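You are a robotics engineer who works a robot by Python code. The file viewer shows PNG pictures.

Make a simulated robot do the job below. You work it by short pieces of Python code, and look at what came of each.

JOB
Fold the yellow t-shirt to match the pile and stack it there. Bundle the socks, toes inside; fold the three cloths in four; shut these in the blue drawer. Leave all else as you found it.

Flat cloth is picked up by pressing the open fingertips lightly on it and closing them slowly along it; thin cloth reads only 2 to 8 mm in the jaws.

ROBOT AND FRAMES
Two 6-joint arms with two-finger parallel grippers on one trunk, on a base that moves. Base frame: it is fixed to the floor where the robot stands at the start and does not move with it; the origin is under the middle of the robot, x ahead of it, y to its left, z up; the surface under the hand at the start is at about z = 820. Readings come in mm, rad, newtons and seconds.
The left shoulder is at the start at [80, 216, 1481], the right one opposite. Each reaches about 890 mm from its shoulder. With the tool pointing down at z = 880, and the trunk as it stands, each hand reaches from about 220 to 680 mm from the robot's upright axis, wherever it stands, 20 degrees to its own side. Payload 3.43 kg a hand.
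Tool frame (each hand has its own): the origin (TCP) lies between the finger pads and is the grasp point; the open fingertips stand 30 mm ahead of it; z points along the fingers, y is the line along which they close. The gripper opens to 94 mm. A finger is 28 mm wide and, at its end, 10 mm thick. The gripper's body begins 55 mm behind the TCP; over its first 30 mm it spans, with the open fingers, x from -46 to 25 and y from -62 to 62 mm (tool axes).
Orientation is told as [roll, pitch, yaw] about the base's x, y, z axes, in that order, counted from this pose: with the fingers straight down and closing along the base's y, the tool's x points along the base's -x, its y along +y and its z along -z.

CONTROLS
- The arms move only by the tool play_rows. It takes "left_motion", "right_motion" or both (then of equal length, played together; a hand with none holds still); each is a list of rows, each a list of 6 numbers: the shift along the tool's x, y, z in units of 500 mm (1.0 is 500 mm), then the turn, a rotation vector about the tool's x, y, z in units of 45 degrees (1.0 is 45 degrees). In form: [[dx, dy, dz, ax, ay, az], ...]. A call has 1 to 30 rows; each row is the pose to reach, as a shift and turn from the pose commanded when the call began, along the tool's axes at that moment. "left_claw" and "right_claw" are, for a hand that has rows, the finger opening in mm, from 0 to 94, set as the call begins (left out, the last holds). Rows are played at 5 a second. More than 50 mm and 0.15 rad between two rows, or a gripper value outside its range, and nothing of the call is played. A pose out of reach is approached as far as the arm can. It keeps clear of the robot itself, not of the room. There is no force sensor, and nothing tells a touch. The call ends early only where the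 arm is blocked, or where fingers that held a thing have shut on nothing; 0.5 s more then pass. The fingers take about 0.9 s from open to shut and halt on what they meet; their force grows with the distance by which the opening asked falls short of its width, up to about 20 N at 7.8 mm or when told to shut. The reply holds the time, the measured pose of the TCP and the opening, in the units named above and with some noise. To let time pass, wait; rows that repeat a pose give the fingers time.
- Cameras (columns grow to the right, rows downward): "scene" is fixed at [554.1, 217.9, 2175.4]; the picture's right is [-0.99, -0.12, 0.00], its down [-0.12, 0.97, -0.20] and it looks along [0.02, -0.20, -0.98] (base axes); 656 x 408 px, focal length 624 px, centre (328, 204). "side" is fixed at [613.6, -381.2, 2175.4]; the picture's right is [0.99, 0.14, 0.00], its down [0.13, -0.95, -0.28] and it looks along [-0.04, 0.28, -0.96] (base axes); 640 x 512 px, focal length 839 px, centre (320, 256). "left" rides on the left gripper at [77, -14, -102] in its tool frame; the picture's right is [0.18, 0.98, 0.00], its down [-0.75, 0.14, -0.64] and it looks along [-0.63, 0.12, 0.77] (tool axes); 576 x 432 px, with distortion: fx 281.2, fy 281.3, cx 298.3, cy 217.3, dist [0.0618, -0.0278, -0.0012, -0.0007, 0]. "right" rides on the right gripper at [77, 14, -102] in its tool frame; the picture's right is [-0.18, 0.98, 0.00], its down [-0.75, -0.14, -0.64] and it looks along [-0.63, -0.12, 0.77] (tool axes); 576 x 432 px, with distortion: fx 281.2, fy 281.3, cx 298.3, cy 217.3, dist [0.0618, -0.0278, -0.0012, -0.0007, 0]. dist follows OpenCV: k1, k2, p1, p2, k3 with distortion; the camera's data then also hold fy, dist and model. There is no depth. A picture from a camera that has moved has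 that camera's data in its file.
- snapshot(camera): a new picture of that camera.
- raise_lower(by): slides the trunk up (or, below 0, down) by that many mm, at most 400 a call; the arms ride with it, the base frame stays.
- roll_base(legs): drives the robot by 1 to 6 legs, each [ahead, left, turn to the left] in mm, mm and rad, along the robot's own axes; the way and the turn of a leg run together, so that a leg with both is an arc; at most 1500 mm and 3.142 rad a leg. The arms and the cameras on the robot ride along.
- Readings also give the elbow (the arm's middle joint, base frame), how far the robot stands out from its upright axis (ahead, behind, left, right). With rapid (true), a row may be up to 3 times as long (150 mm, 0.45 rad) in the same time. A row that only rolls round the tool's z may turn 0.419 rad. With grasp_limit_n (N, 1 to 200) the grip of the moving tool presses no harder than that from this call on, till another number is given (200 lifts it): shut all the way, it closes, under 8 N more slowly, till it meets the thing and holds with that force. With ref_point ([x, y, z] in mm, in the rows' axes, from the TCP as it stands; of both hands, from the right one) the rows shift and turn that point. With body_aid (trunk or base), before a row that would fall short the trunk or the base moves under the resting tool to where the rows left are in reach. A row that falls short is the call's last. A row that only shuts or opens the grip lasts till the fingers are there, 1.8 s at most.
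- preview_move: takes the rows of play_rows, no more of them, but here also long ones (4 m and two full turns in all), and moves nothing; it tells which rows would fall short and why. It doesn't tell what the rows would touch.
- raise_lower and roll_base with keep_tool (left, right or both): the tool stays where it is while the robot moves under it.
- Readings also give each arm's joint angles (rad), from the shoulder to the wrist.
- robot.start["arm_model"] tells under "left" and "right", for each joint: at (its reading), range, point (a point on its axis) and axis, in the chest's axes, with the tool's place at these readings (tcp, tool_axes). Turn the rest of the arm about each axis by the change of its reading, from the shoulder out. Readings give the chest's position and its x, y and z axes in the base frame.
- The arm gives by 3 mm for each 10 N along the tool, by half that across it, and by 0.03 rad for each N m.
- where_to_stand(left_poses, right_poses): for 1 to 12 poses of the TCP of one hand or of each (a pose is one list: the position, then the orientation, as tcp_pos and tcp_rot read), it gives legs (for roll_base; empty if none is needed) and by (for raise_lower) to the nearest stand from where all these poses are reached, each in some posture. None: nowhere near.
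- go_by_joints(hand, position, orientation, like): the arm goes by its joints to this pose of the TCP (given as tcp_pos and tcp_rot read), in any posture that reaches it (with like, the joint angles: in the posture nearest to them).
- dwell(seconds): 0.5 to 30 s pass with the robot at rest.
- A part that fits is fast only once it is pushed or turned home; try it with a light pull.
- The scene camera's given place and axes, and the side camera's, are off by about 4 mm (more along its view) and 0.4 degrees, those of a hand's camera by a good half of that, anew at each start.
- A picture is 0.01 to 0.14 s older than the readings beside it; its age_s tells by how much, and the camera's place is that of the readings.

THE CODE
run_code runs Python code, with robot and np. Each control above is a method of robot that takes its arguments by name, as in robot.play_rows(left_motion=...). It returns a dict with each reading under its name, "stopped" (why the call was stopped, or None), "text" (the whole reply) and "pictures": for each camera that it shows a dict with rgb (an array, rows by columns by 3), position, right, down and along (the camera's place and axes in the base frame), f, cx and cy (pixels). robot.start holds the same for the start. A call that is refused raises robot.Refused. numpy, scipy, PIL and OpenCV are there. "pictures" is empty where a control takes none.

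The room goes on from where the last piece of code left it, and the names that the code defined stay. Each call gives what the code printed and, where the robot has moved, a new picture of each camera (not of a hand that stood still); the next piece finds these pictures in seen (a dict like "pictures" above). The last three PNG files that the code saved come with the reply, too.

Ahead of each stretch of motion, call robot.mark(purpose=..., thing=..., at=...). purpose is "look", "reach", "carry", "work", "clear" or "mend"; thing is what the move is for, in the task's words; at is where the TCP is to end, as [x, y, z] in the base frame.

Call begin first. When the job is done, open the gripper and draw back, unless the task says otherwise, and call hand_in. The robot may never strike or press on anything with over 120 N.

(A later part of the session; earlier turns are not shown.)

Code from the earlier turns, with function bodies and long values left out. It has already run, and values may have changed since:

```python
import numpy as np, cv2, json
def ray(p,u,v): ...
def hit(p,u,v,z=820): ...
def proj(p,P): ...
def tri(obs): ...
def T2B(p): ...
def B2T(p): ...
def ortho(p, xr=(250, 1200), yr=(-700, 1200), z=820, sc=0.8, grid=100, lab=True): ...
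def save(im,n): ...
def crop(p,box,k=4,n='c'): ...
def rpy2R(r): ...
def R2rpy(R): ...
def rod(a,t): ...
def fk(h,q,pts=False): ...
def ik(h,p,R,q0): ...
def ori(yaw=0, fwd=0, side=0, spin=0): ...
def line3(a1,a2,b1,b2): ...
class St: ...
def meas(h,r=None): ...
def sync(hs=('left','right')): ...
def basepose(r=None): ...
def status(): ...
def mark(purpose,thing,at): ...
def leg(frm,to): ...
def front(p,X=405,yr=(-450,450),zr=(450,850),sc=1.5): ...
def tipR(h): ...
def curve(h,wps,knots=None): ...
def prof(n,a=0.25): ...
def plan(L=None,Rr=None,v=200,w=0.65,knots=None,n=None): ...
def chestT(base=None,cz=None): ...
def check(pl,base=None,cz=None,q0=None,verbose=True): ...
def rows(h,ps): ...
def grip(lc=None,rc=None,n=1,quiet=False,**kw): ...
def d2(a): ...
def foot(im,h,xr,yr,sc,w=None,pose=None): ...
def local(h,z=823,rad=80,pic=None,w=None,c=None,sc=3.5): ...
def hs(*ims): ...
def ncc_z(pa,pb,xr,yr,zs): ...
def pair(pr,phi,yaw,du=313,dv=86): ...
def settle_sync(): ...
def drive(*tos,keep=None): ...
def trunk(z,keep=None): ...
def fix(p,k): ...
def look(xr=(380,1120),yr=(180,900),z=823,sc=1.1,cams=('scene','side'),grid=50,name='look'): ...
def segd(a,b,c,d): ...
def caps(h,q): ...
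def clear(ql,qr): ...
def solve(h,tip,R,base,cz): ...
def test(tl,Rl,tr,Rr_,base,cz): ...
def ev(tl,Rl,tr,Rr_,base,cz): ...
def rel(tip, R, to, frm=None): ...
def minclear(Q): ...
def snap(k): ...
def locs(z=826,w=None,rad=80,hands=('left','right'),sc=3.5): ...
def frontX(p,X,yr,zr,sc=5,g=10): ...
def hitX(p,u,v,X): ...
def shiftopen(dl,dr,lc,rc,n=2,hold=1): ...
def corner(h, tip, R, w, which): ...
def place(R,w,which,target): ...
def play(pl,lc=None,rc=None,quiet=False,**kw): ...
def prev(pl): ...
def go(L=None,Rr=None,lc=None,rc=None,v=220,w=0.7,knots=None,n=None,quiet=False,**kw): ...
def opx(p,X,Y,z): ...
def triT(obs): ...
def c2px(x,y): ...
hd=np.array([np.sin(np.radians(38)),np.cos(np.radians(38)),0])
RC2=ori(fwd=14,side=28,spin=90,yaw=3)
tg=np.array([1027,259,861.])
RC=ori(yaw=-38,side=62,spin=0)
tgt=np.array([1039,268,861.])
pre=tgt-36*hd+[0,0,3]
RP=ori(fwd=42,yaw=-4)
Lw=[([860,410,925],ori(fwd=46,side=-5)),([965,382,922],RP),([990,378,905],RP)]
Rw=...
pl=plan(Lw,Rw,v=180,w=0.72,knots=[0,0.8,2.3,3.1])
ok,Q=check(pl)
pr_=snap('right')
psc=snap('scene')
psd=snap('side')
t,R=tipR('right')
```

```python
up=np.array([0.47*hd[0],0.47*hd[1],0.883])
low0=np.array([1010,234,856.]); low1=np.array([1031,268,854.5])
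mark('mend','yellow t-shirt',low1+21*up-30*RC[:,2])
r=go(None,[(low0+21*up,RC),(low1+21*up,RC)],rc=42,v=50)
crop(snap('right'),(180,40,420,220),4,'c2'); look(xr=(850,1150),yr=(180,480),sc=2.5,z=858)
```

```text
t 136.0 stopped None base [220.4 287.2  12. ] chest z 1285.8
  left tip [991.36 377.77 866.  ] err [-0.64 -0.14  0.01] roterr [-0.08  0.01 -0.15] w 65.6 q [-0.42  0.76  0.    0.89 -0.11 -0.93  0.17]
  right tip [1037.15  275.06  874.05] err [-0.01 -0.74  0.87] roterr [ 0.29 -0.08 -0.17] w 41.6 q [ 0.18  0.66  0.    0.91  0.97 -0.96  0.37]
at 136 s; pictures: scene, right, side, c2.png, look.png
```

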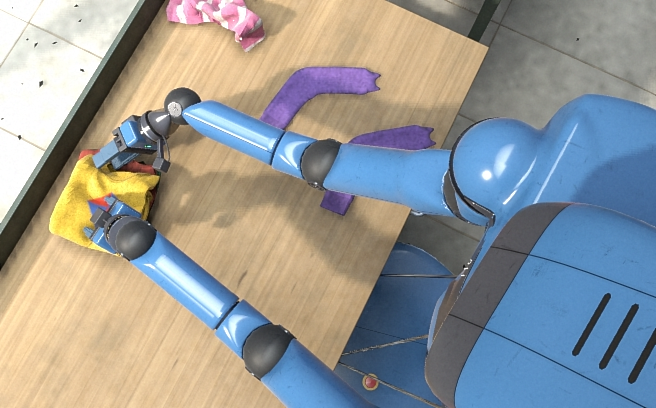

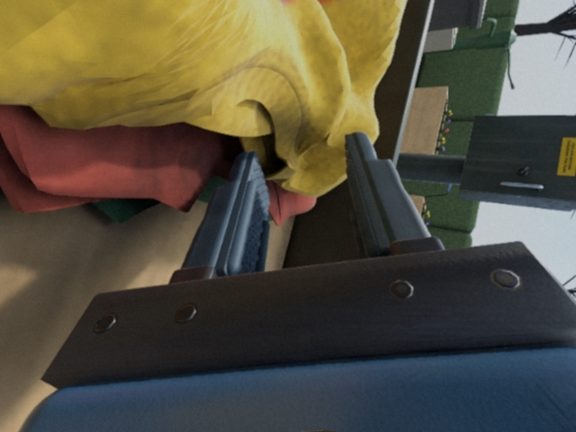

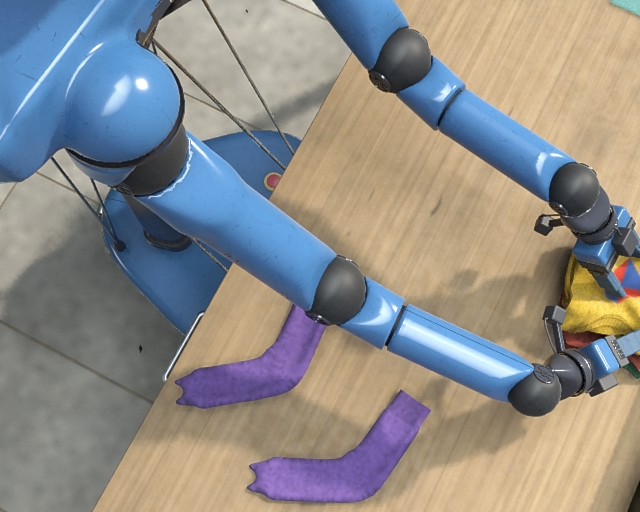

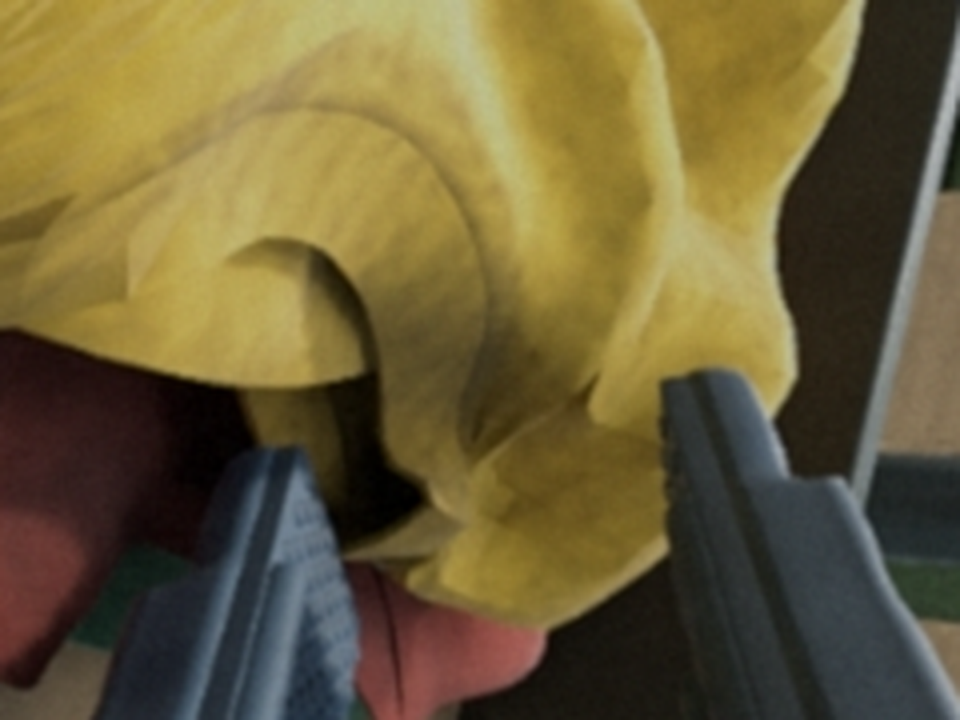

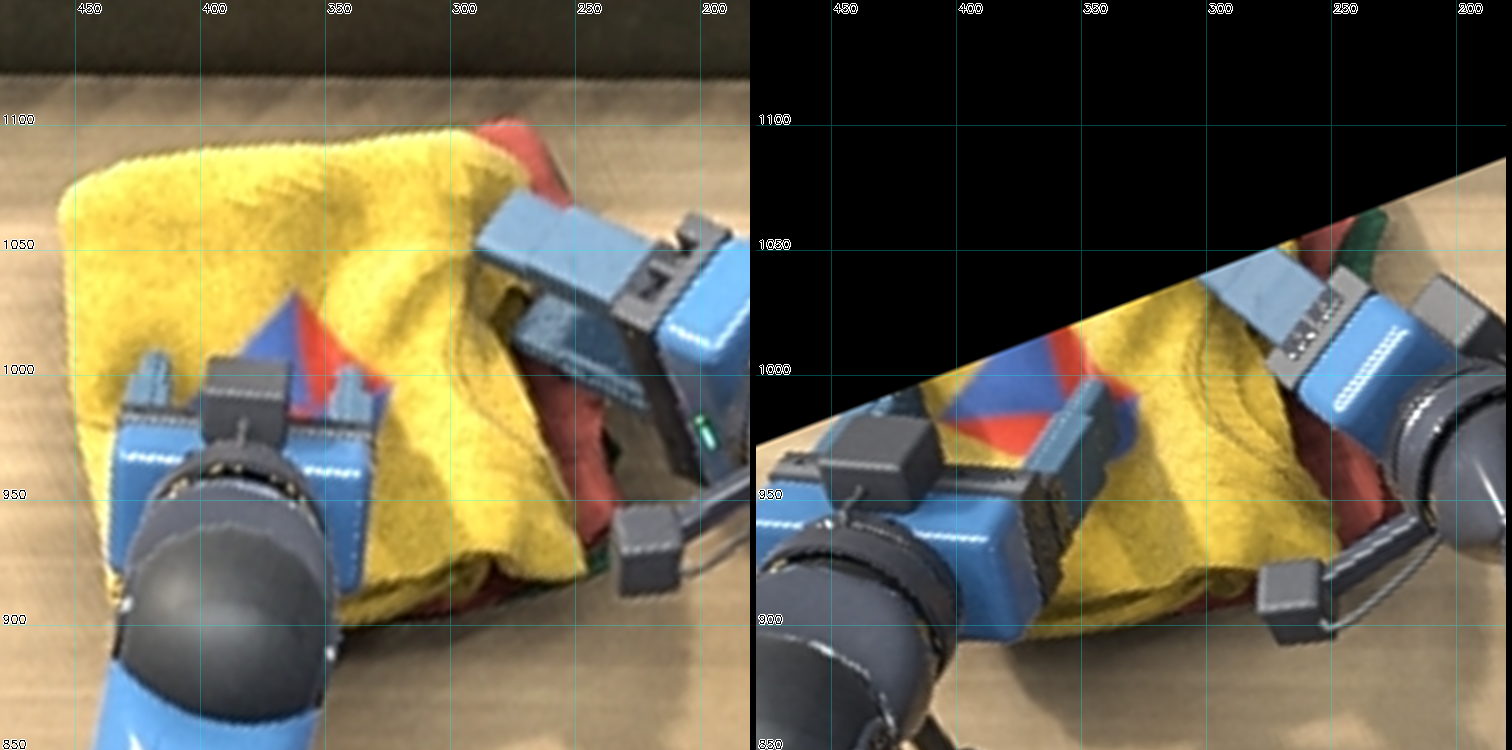

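```python
r=grip(None,0,grasp_limit_n=7.8); crop(snap('right'),(180,40,420,220),4,'c2'); look(xr=(850,1150),yr=(180,480),sc=2.5,z=858)
```

```text
t 139.0 stopped None base [220.3 287.3  12.1] chest z 1285.8
  left tip [991.55 377.83 865.9 ] err [-0.45 -0.08 -0.09] roterr [-0.08  0.01 -0.15] w 65.6 q [-0.42  0.76  0.    0.89 -0.11 -0.93  0.17]
  right tip [1036.57  275.63  873.85] err [-0.65 -0.12  0.67] roterr [ 0.15 -0.26 -0.22] w 0.0 q [ 0.18  0.65  0.    0.92  0.97 -0.96  0.37]
at 139 s; pictures: scene, right, side, c2.png, look.png
```

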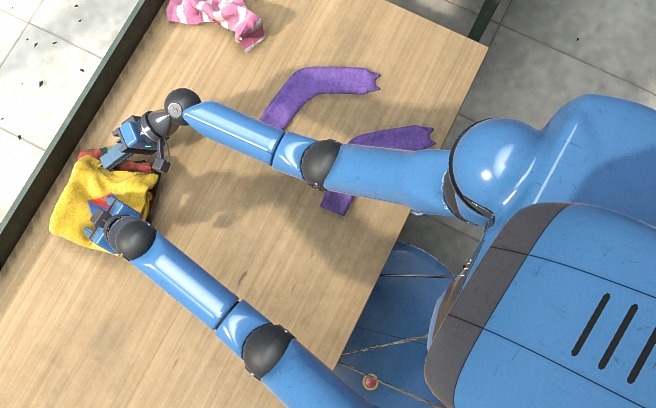

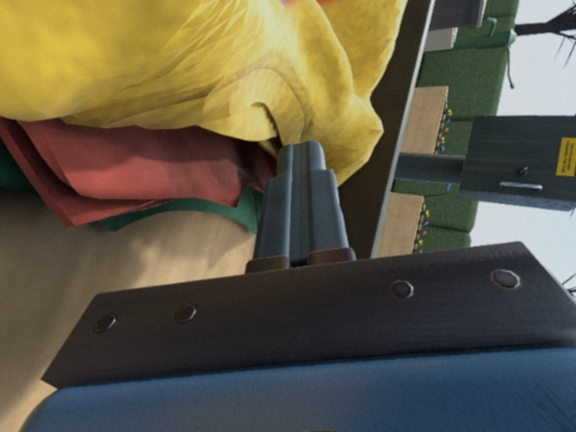

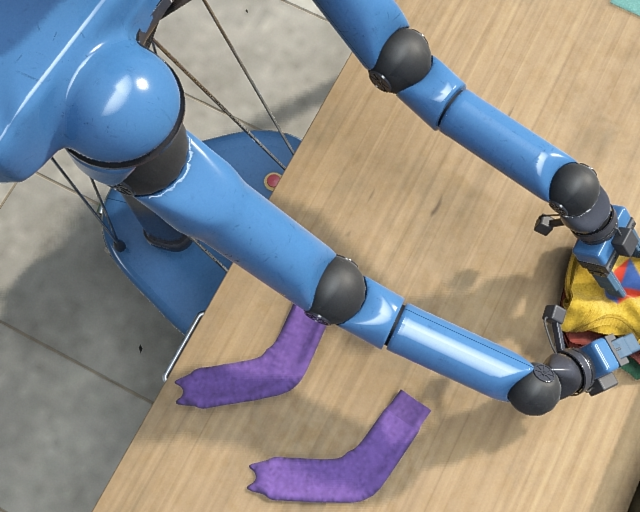

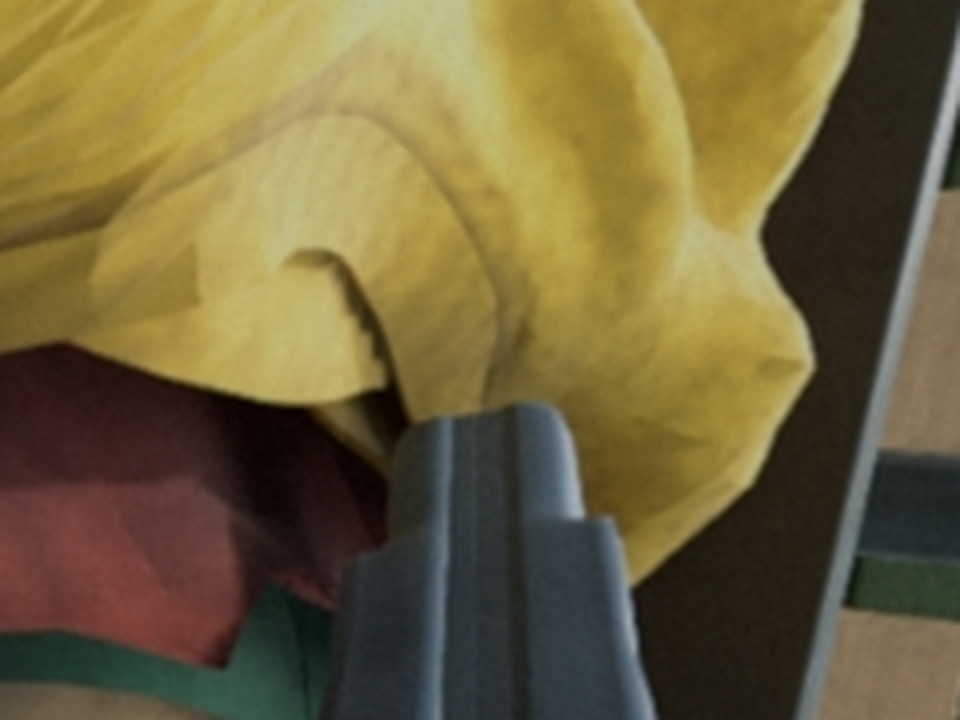

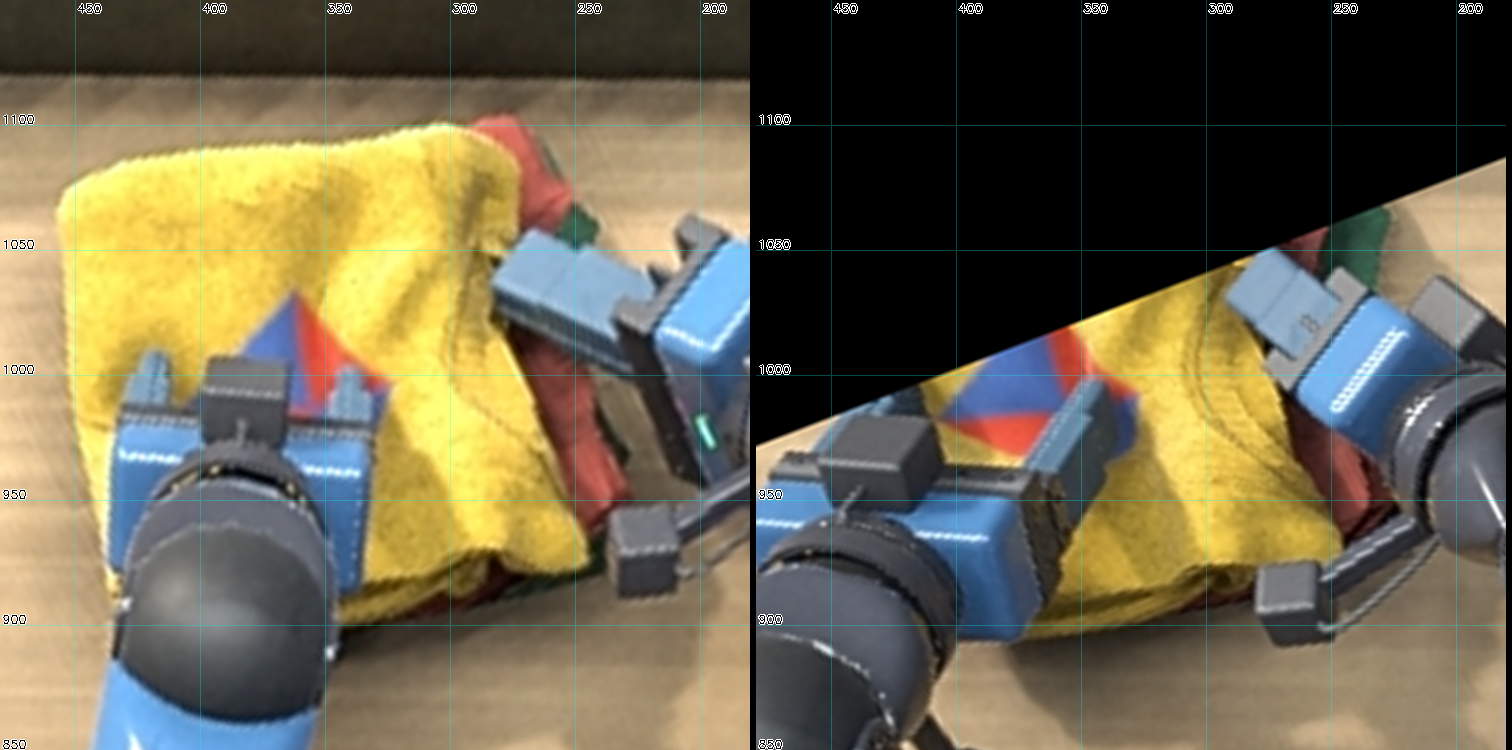

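```python
mark('mend','pile',low0+21*up-30*RC[:,2])
r=grip(None,42,grasp_limit_n=200,quiet=True)
r=go(None,[(low1+21*up+[0,0,-4]-6*hd,RC),(low0+21*up+[0,0,-5],RC)],v=45)
look(xr=(850,1150),yr=(180,480),sc=2.5,z=852)
```

```text
t 141.7 stopped None base [220.3 287.3  12.1] chest z 1285.8
  left tip [991.39 377.99 865.9 ] err [-0.61  0.08 -0.09] roterr [-0.08  0.01 -0.15] w 65.6 q [-0.42  0.76  0.    0.89 -0.11 -0.93  0.17]
  right tip [1016.6   243.24  870.45] err [0.35 1.44 0.67] roterr [ 0.33 -0.4  -0.22] w 40.8 q [ 0.24  0.57  0.    1.04  0.97 -1.03  0.38]
at 142 s; pictures: scene, right, side, look.png
```

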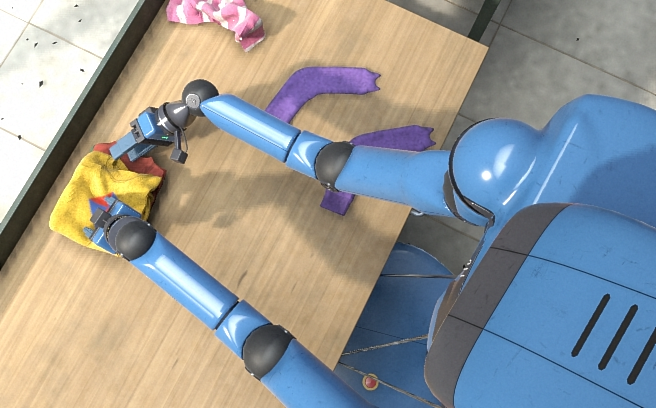

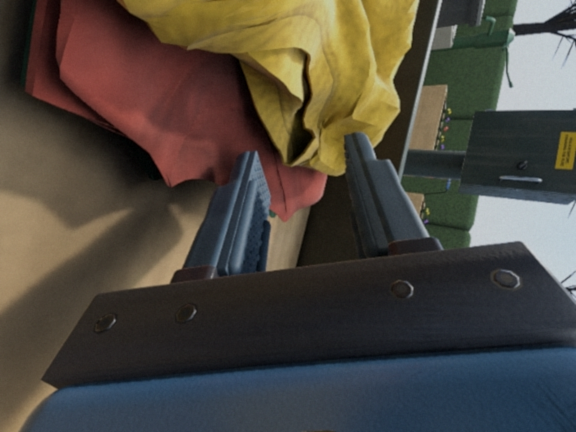

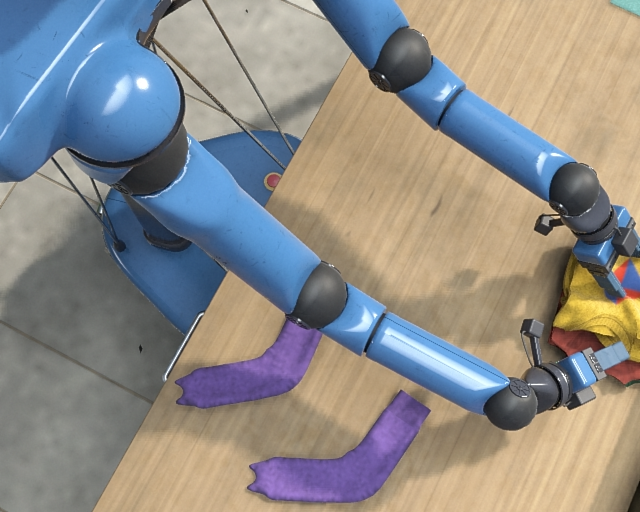

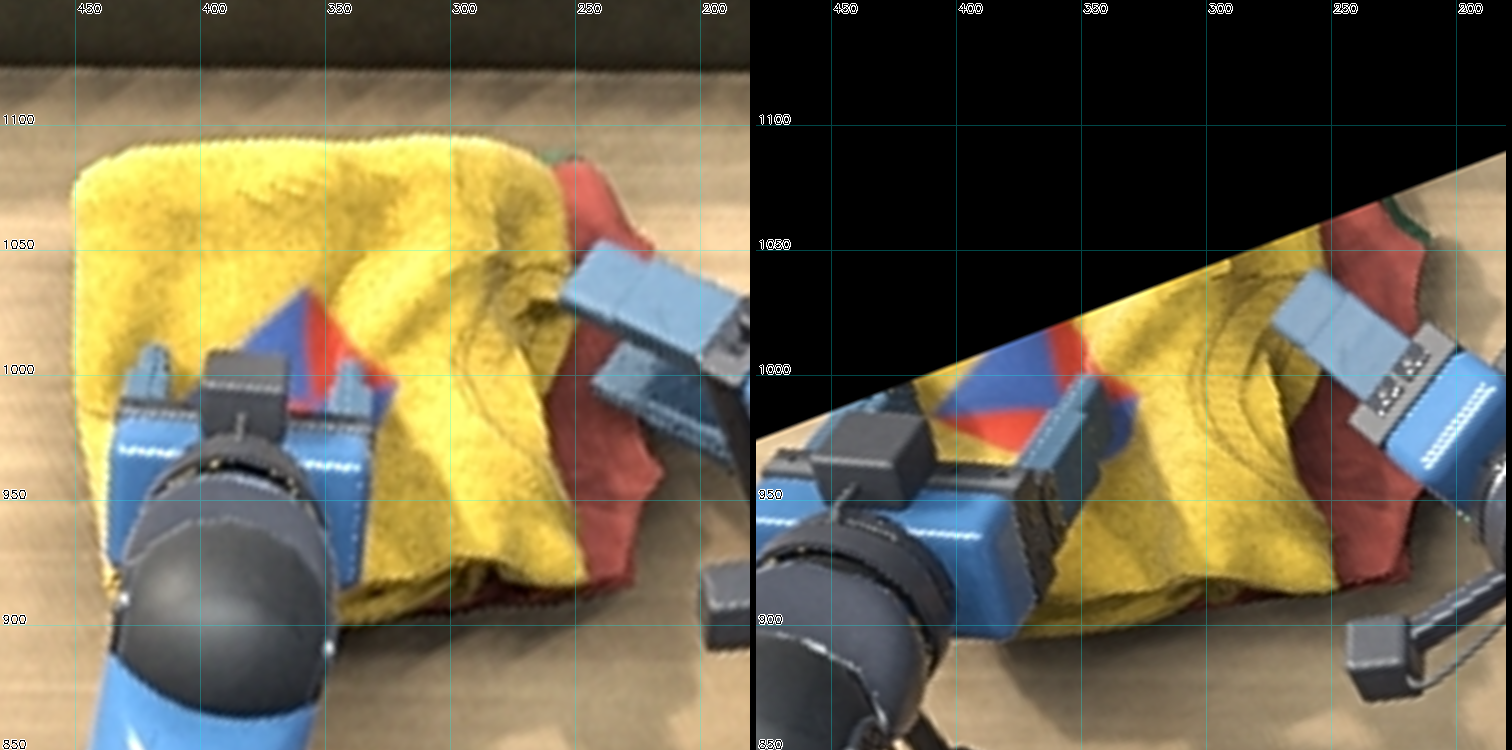

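```python
for base in [(221,440,-12),(221,480,-12),(219,470,-17),(219,510,-17)]:
    print(base)
    for cz in (1286,1320):
        o=[]
        for fl,fr,sl,sr in [(27,50,-25,-22),(27,52,-25,-12),(25,54,-20,-10)]:
            e,c,ql,qr=ev([1052,434,866],ori(fwd=fl,side=sl,spin=180),[934,424,872],ori(fwd=fr,side=sr),base,cz); o.append(f'{e:.0f}/{c:.0f}/{ql[3]:.2f}/{ql[6]:.1f}')
        o2=[]
        for fl,fr,sl,sr in [(28,48,-22,15),(30,48,-28,22),(30,48,-20,25)]:
            e,c,ql,qr=ev([1054,228,1085],ori(fwd=fl,side=sl,spin=180),[936,222,1090],ori(fwd=fr,side=sr),base,cz); o2.append(f'{e:.0f}/{c:.0f}/{ql[3]:.2f}/{ql[6]:.1f}')
        o3=[]
        for fl,fr,sl,sr in [(28,48,-22,5),(28,50,-28,10)]:
            e,c,ql,qr=ev([1054,370,1010],ori(fwd=fl,side=sl,spin=180),[936,364,1015],ori(fwd=fr,side=sr),base,cz); o3.append(f'{e:.0f}/{c:.0f}')
        print('  ',cz,'grasp',o,'high',o2,'mid',o3)
```

```text
(221, 440, -12)
   1286 grasp ['0/-2/0.82/-2.9', '0/21/0.82/-2.9', '0/28/0.75/-2.9'] high ['0/41/0.22/-2.6', '0/42/0.63/-2.5', '0/39/0.38/-2.5'] mid ['0/31', '0/41']
   1320 grasp ['0/12/0.67/-3.0', '0/32/0.67/-3.0', '0/43/0.59/-2.9'] high ['1/40/0.22/-2.6', '0/42/0.60/-2.5', '0/39/0.32/-2.5'] mid ['0/36', '0/45']
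(221, 480, -12)
   1286 grasp ['0/11/0.73/-2.9', '0/34/0.73/-2.9', '0/43/0.64/-2.9'] high ['16/30/0.22/-2.5', '4/40/0.22/-2.5', '14/30/0.22/-2.5'] mid ['0/37', '0/45']
   1320 grasp ['0/26/0.55/-2.9', '0/46/0.55/-2.9', '0/54/0.41/-2.9'] high ['17/30/0.22/-2.5', '6/39/0.22/-2.5', '16/30/0.22/-2.5'] mid ['0/40', '0/45']
(219, 470, -17)
   1286 grasp ['0/-1/0.91/-2.9', '0/23/0.91/-2.9', '0/29/0.85/-2.9'] high ['0/41/0.42/-2.5', '0/42/0.68/-2.5', '0/39/0.47/-2.5'] mid ['0/31', '0/41']
   1320 grasp ['0/10/0.78/-2.9', '0/32/0.78/-2.9', '0/41/0.72/-2.9'] high ['0/41/0.37/-2.5', '0/42/0.66/-2.5', '0/39/0.43/-2.5'] mid ['0/36', '0/45']
(219, 510, -17)
   1286 grasp ['0/12/0.82/-2.8', '0/36/0.82/-2.8', '0/43/0.74/-2.8'] high ['14/32/0.22/-2.5', '2/41/0.22/-2.5', '13/31/0.22/-2.4'] mid ['0/37', '0/45']
   1320 grasp ['0/24/0.68/-2.9', '0/45/0.68/-2.9', '0/54/0.58/-2.8'] high ['15/31/0.22/-2.5', '4/40/0.22/-2.5', '14/31/0.22/-2.4'] mid ['0/40', '0/45']
at 142 s; pictures: none, as the robot has not moved
```

```python
BC=(220,460,-15); RL=ori(fwd=26,side=-22,spin=-180,yaw=4); RR=ori(fwd=52,side=-12,yaw=4)
pL=rel([1050,444,905],RL,BC); pR=rel([925,432,905],RR,BC); print(pL[0],pR[0])
Lw=[([975,382,915],ori(fwd=42,spin=-8,yaw=-3)),([960,470,940],ori(fwd=38,side=-5,spin=-60,yaw=6)),([962,570,935],ori(fwd=32,side=-13,spin=-120,yaw=19)),pL]
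Rw=[([1000,224,905],ori(yaw=-38,side=60)),([880,300,945],ori(fwd=30,side=35,yaw=-10)),([840,450,935],ori(fwd=46,side=8,yaw=14)),pR]
pl=plan(Lw,Rw,v=240,w=0.73,knots=[0,0.45,1.45,2.5,3.5]); ok,Q=check(pl); print(minclear(Q))
if prev(pl):
    mark('mend','yellow t-shirt',[1040,450,965]); r=play(pl,lc=50,rc=50); look(xr=(850,1150),yr=(180,480),sc=2.5,z=868,name='look0')
    r=trunk(1320); r=drive(BC); look(xr=(850,1150),yr=(180,480),sc=2.5,z=868)
```

```text
[966.75 650.62 905.  ] [860.89 583.07 905.  ]
left n 23 maxerr 0.0 bad [] 
   qmin [-0.43  0.68  0.    0.94 -0.12 -1.36 -2.77] qmax [ 0.04  0.8   0.    1.31  0.21 -0.97  0.16] maxstep 0.18
right n 23 maxerr 0.0 bad [] 
   qmin [-0.68  0.28  0.    1.07 -0.47 -1.47  0.32] qmax [ 0.27  0.57  0.    1.94  0.95 -1.02  0.68] maxstep 0.15
(22, (np.float64(20.017709892699173), 'fore', 'wrist'))
t 150.2 stopped None base [220.4 287.2  12. ] chest z 1285.8
  left tip [967.18 651.45 904.39] err [ 0.61  0.91 -0.5 ] roterr [-0.11  0.4  -0.11] w 49.6 q [ 0.04  0.82  0.    0.98  0.21 -1.26 -2.77]
  right tip [862.19 584.   905.97] err [1.26 0.96 0.93] roterr [-0.03 -0.1  -0.08] w 49.6 q [-0.67  0.58  0.    1.25 -0.47 -1.02  0.32]
t 151.3 stopped None base [220.4 287.2  12.1] chest z 1319.4
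  left tip [967.22 650.74 937.69] err [ 0.79  0.39 -0.74] roterr [-0.02  0.05  0.  ] w 49.6 q [ 0.04  0.82  0.    0.99  0.21 -1.26 -2.77]
  right tip [862.03 583.82 939.36] err [ 0.78  0.38 -0.62] roterr [-0.02  0.05  0.  ] w 49.6 q [-0.67  0.58  0.    1.25 -0.47 -1.02  0.32]
t 153.6 stopped None base [218.3 457.4 -14.8] chest z 1319.4
  left tip [1050.12  445.11  938.19] err [ 0.76  0.79 -0.63] roterr [-0.04  0.04 -0.  ] w 49.6 q [ 0.04  0.82  0.    0.99  0.21 -1.26 -2.77]
  right tip [926.56 432.75 939.86] err [ 0.76  0.79 -0.51] roterr [-0.04  0.04 -0.  ] w 49.6 q [-0.67  0.58  0.    1.25 -0.47 -1.02  0.32]
at 154 s; pictures: scene, right, left, side, look0.png, look.png
```

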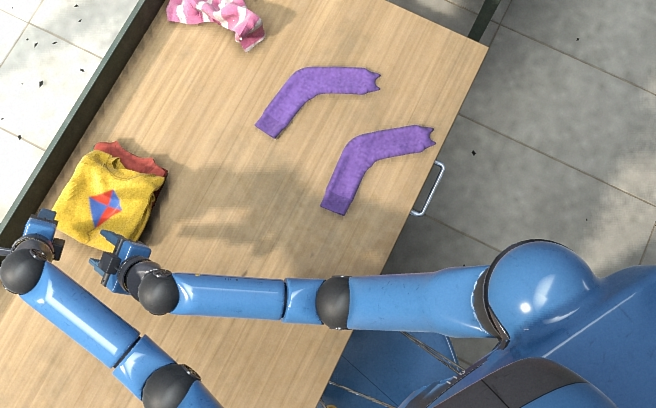

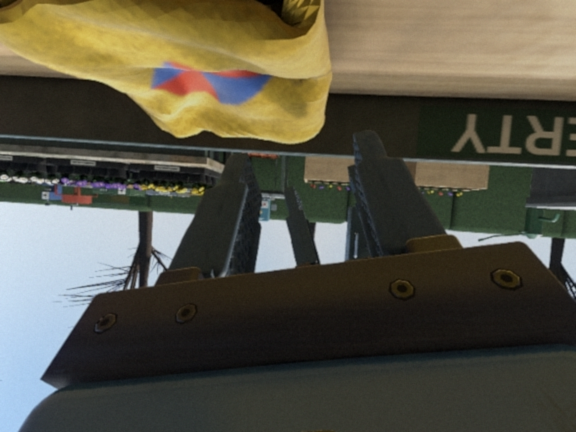

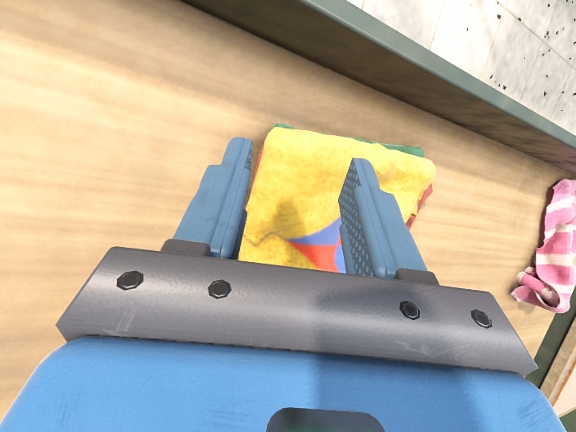

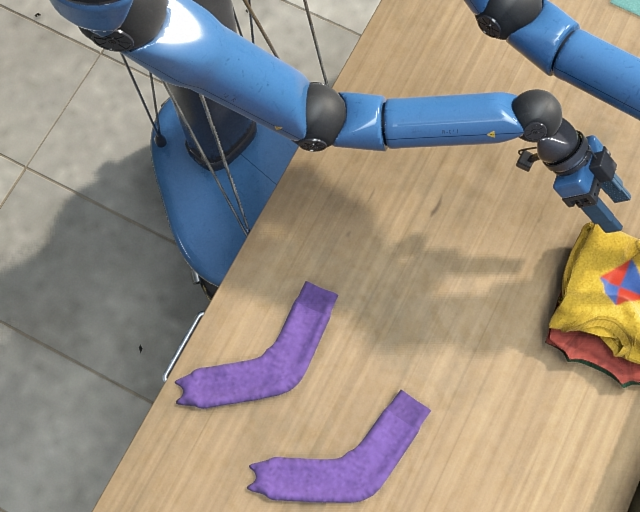

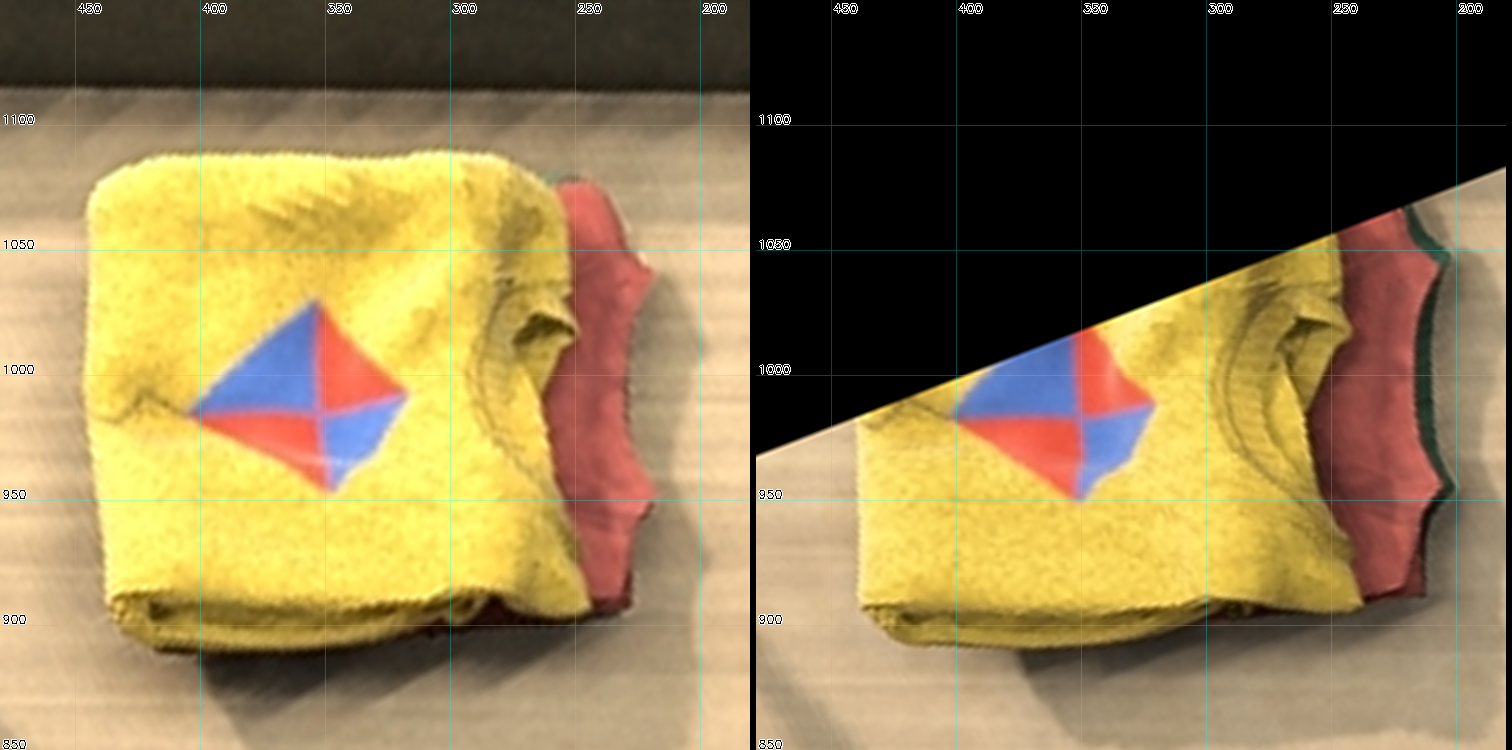

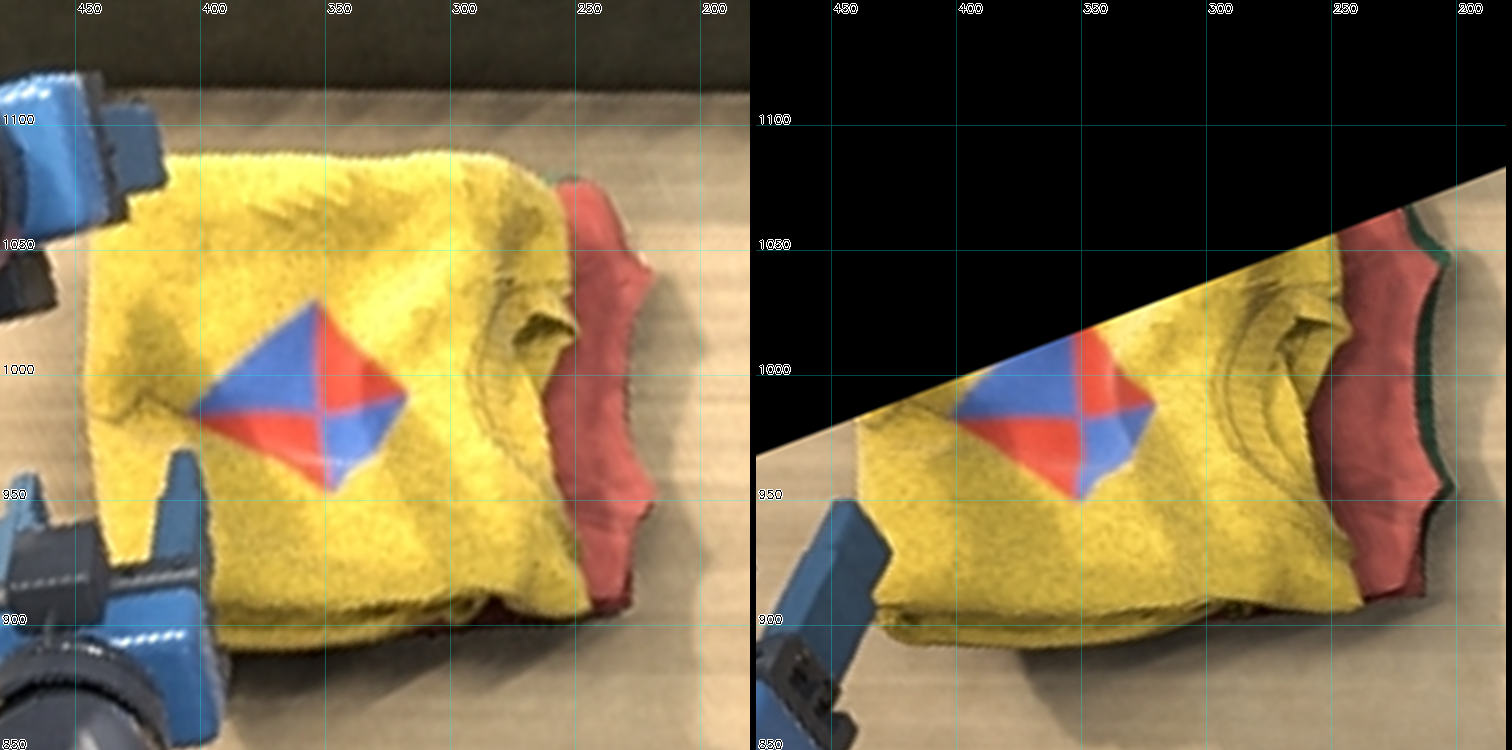

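```python
pl_=snap('left'); pr_=snap('right'); psc=snap('scene')
save(hs(ortho(pl_,(900,1120),(340,490),875,3.5,10),ortho(psc,(900,1120),(340,490),875,3.5,10),ortho(pl_,(900,1120),(340,490),850,3.5,10)),'c1')
save(frontX(pr_,925,(300,480),(850,930),sc=6),'c2')
print(B2T(pl_['position']),B2T(pr_['position']))
print(triT([(psc,*opx(psc,1075,442,868)),(pl_,268,132)]))
```

```text
[1056.81  514.61 1074.5 ] [774.   441.74 956.7 ]
(array([1069.27,  442.18,  878.05]), array([0.9, 0.9]))
at 154 s; pictures: c1.png, c2.png
```

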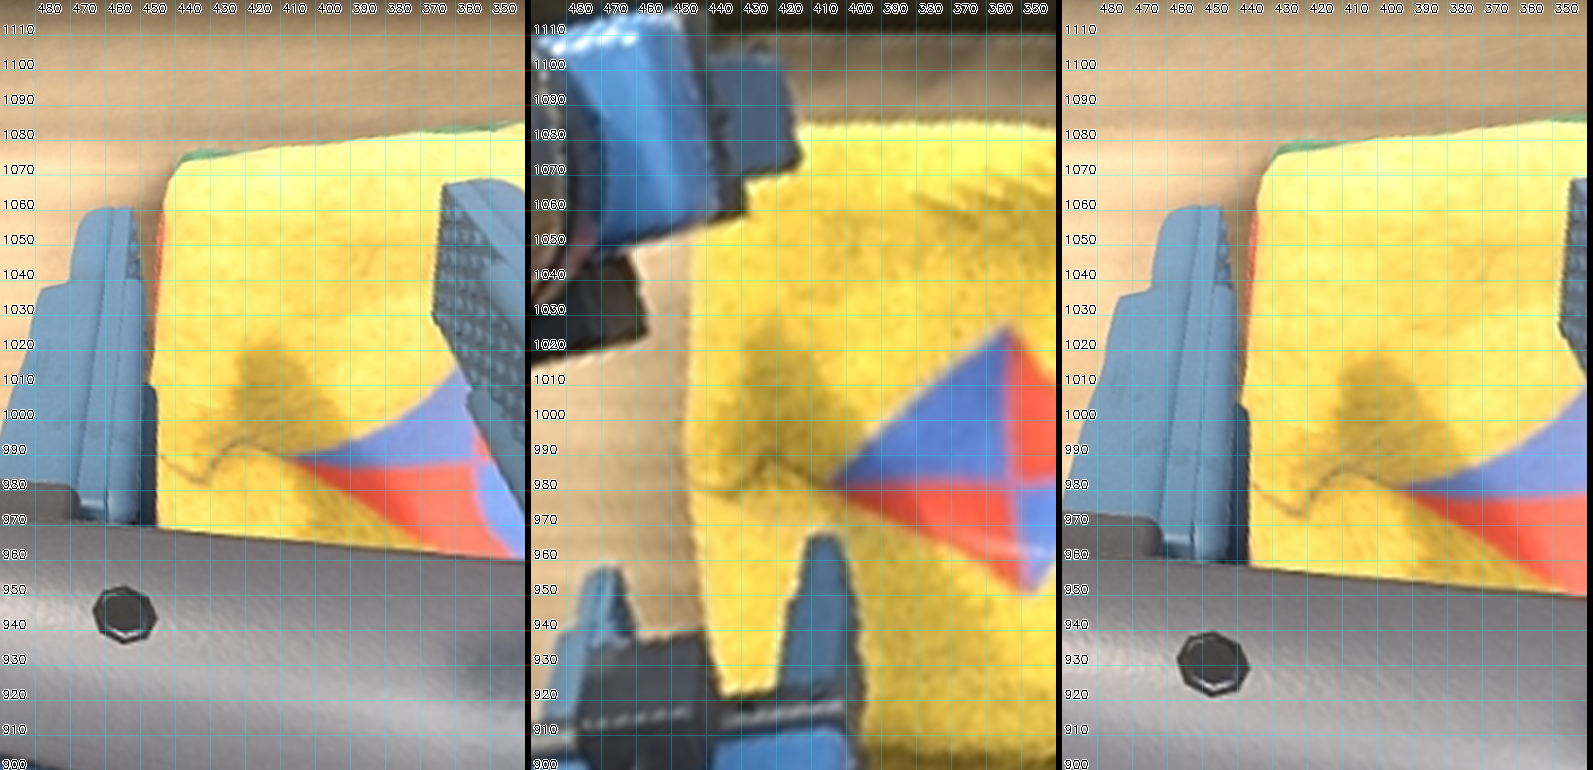

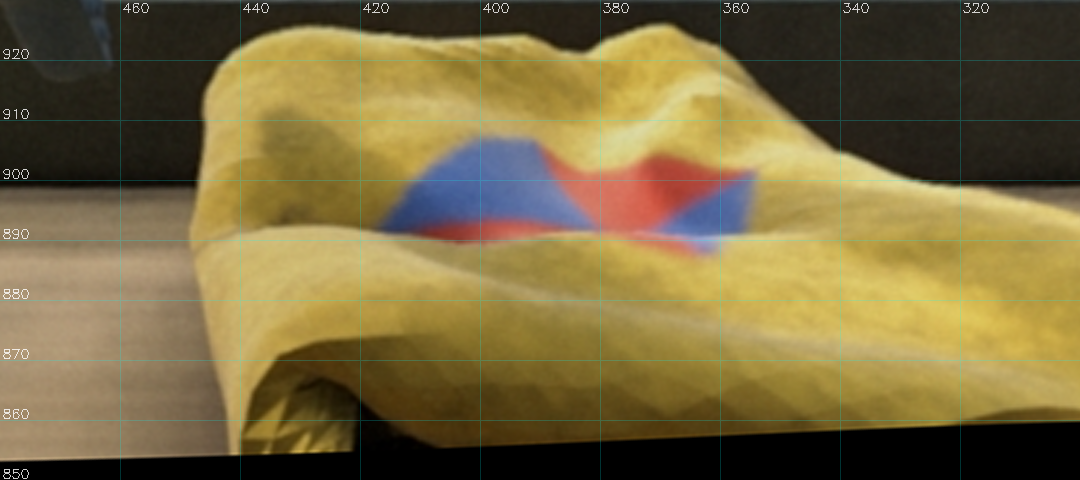

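```python
sync(); RL=ori(fwd=26,side=-20,spin=-180,yaw=2); RR=ori(fwd=52,side=-13,yaw=2)
tL=place(RL,56,1,[1040,453,852]); tR=place(RR,56,1,[916,450,853])
print(tL,tR,corner(0,tL,RL,56,-1),corner(0,tR,RR,56,-1))
mark('mend','yellow t-shirt',tL-30*RL[:,2])
r=go([(tL+[0,6,35],RL),(tL,RL)],[(tR+[0,6,35],RR),(tR,RR)],lc=56,rc=56,v=90)
save(frontX(snap('right'),905,(280,500),(810,930),sc=5.5),'c2')
```

```text
[1053.58  424.55  869.05] [925.65 420.65 871.17] [1042.16  391.02  874.57] [918.24 385.73 867.85]
t 155.7 stopped None base [218.3 457.4 -14.9] chest z 1319.4
  left tip [1053.38  424.75  869.78] err [-0.18  0.28  0.71] roterr [-0.25  0.1   0.13] w 55.6 q [ 0.01  0.87  0.    0.67  0.21 -1.01 -2.83]
  right tip [925.66 421.24 871.37] err [0.02 0.47 0.23] roterr [0.   0.09 0.3 ] w 55.6 q [-0.67  0.57  0.    1.05 -0.58 -0.86  0.47]
at 156 s; pictures: scene, right, left, side, c2.png
```

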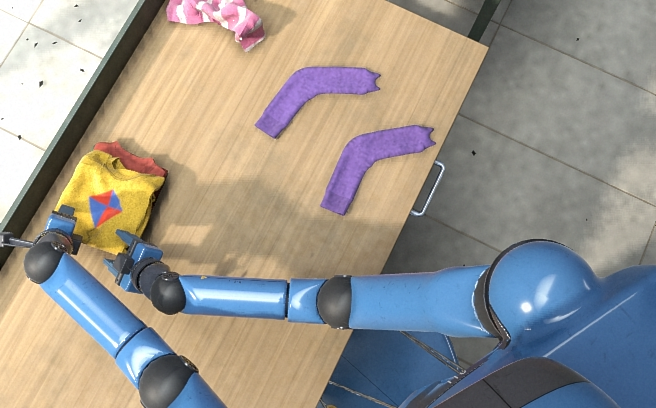

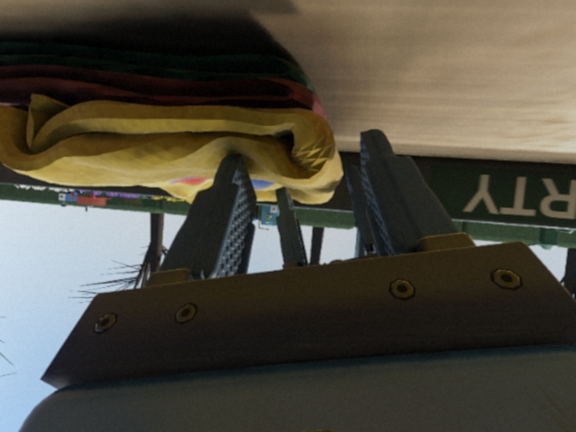

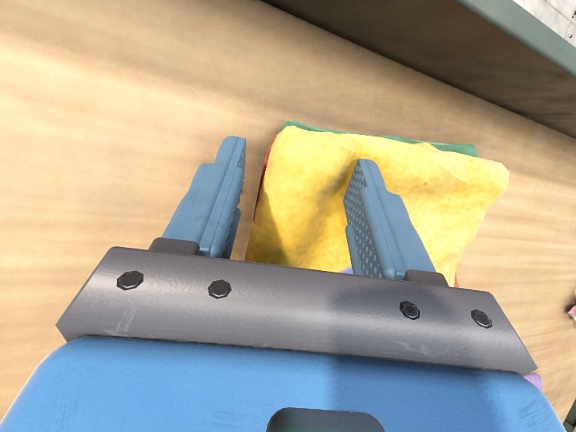

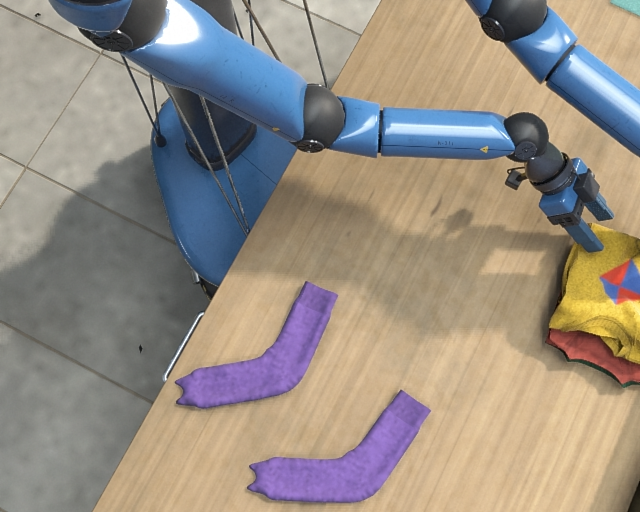

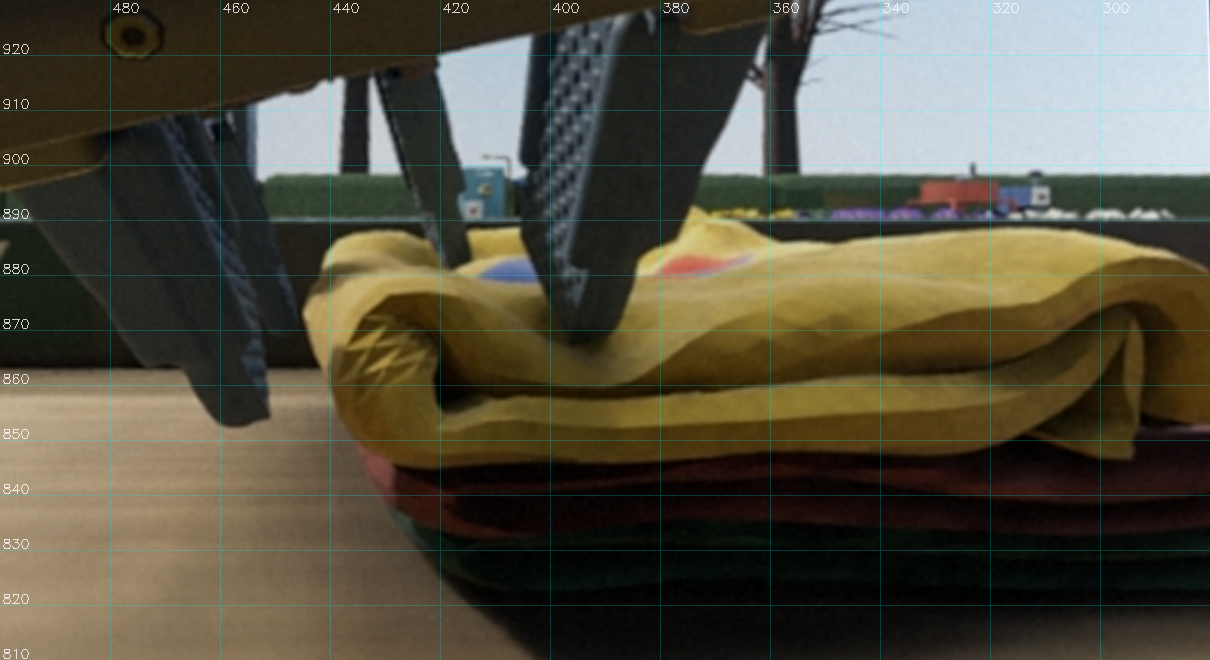

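```python
r=go([(tL+[0,-1,-5],RL)],[(tR+[0,-2,-4],RR)],n=1,quiet=True)
r=grip(0,0,grasp_limit_n=7.8)
save(frontX(snap('right'),905,(280,500),(810,930),sc=5.5),'c2')
```

```text
t 159.9 stopped None base [218.3 457.4 -14.9] chest z 1319.4
  left tip [1053.86  423.21  864.55] err [ 0.29 -0.36  0.51] roterr [0.03 0.04 0.02] w 8.4 q [ 0.01  0.88  0.    0.63  0.2  -0.98 -2.84]
  right tip [925.49 418.34 868.09] err [-0.16 -0.35  0.93] roterr [-0.1   0.05  0.17] w 9.6 q [-0.66  0.56  0.    1.05 -0.58 -0.85  0.47]
at 160 s; pictures: scene, right, left, side, c2.png
```

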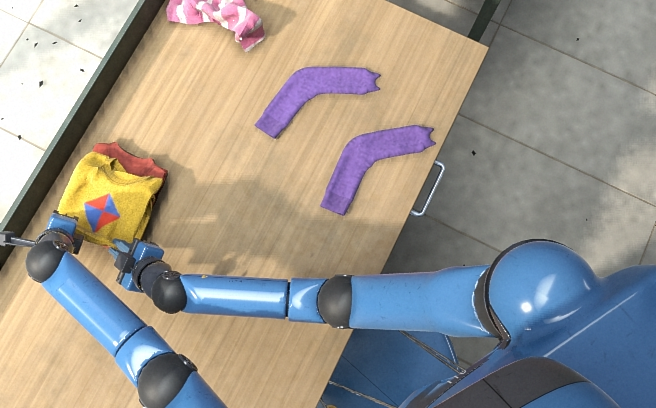

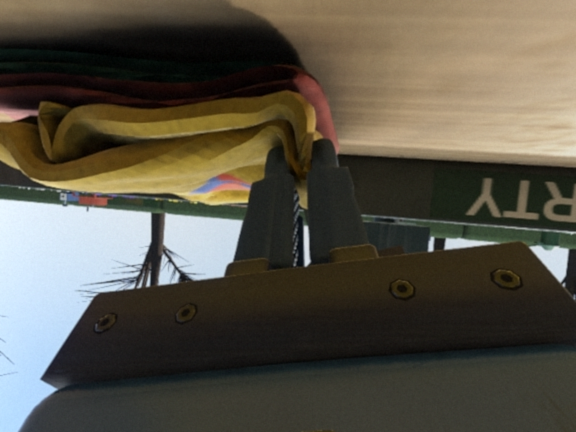

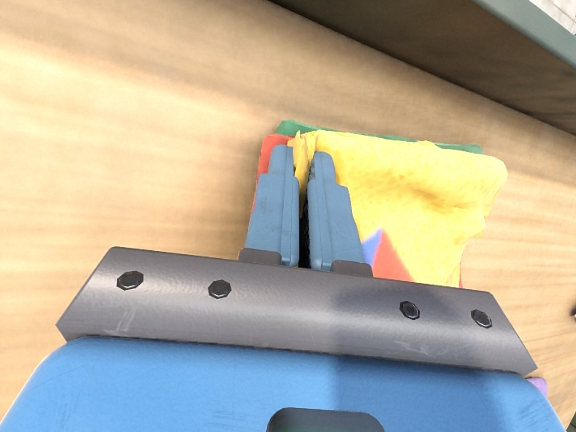

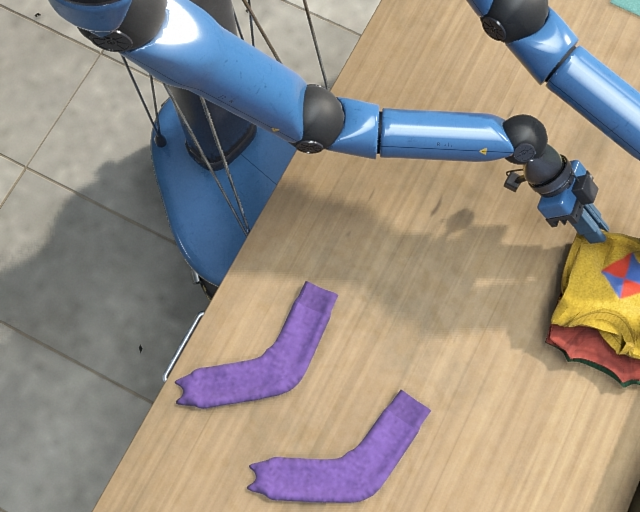

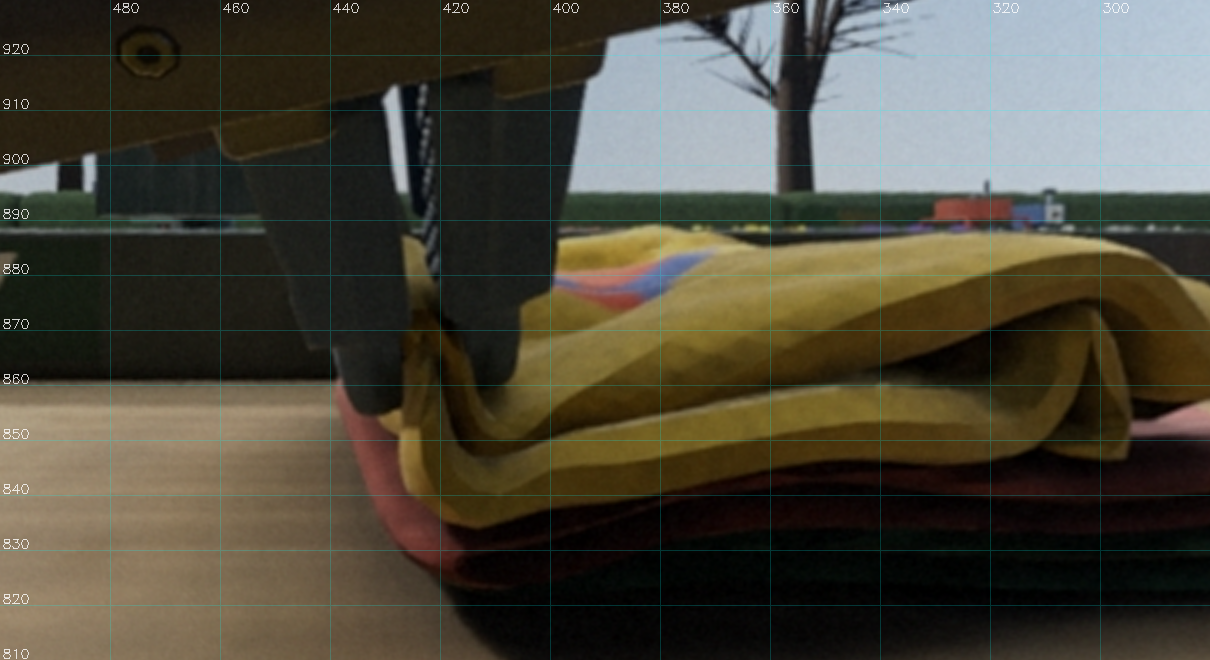

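```python
Lw=[([1053,408,935],ori(fwd=26,side=-20,spin=-180,yaw=2)),([1053,352,1025],ori(fwd=27,side=-20,spin=-180,yaw=1)),([1053,285,1080],ori(fwd=28,side=-20,spin=-180))]
Rw=[([926,404,938],ori(fwd=51,side=-4,yaw=2)),([926,348,1028],ori(fwd=50,side=7,yaw=1)),([926,281,1083],ori(fwd=50,side=12))]
mark('mend','yellow t-shirt',[1040,295,1105])
r=go(Lw,Rw,v=130,knots=[0,72,178,265],lc=0,rc=0,grasp_limit_n=200)
look(xr=(850,1150),yr=(150,450),sc=2.5,z=850)
```

```text
t 163.9 stopped None base [218.3 457.4 -14.8] chest z 1319.4
  left tip [1052.95  284.89 1080.6 ] err [ 0.13 -0.12  0.71] roterr [0.03 0.41 0.01] w 8.0 q [-0.2   1.17  0.    0.72  0.07 -1.31 -2.59]
  right tip [ 926.01  281.08 1083.29] err [0.03 0.16 0.34] roterr [ 0.01  0.12 -0.2 ] w 8.0 q [-0.3   0.63  0.    1.66  0.1  -1.41  0.17]
at 165 s; pictures: scene, right, left, side, look.png
```

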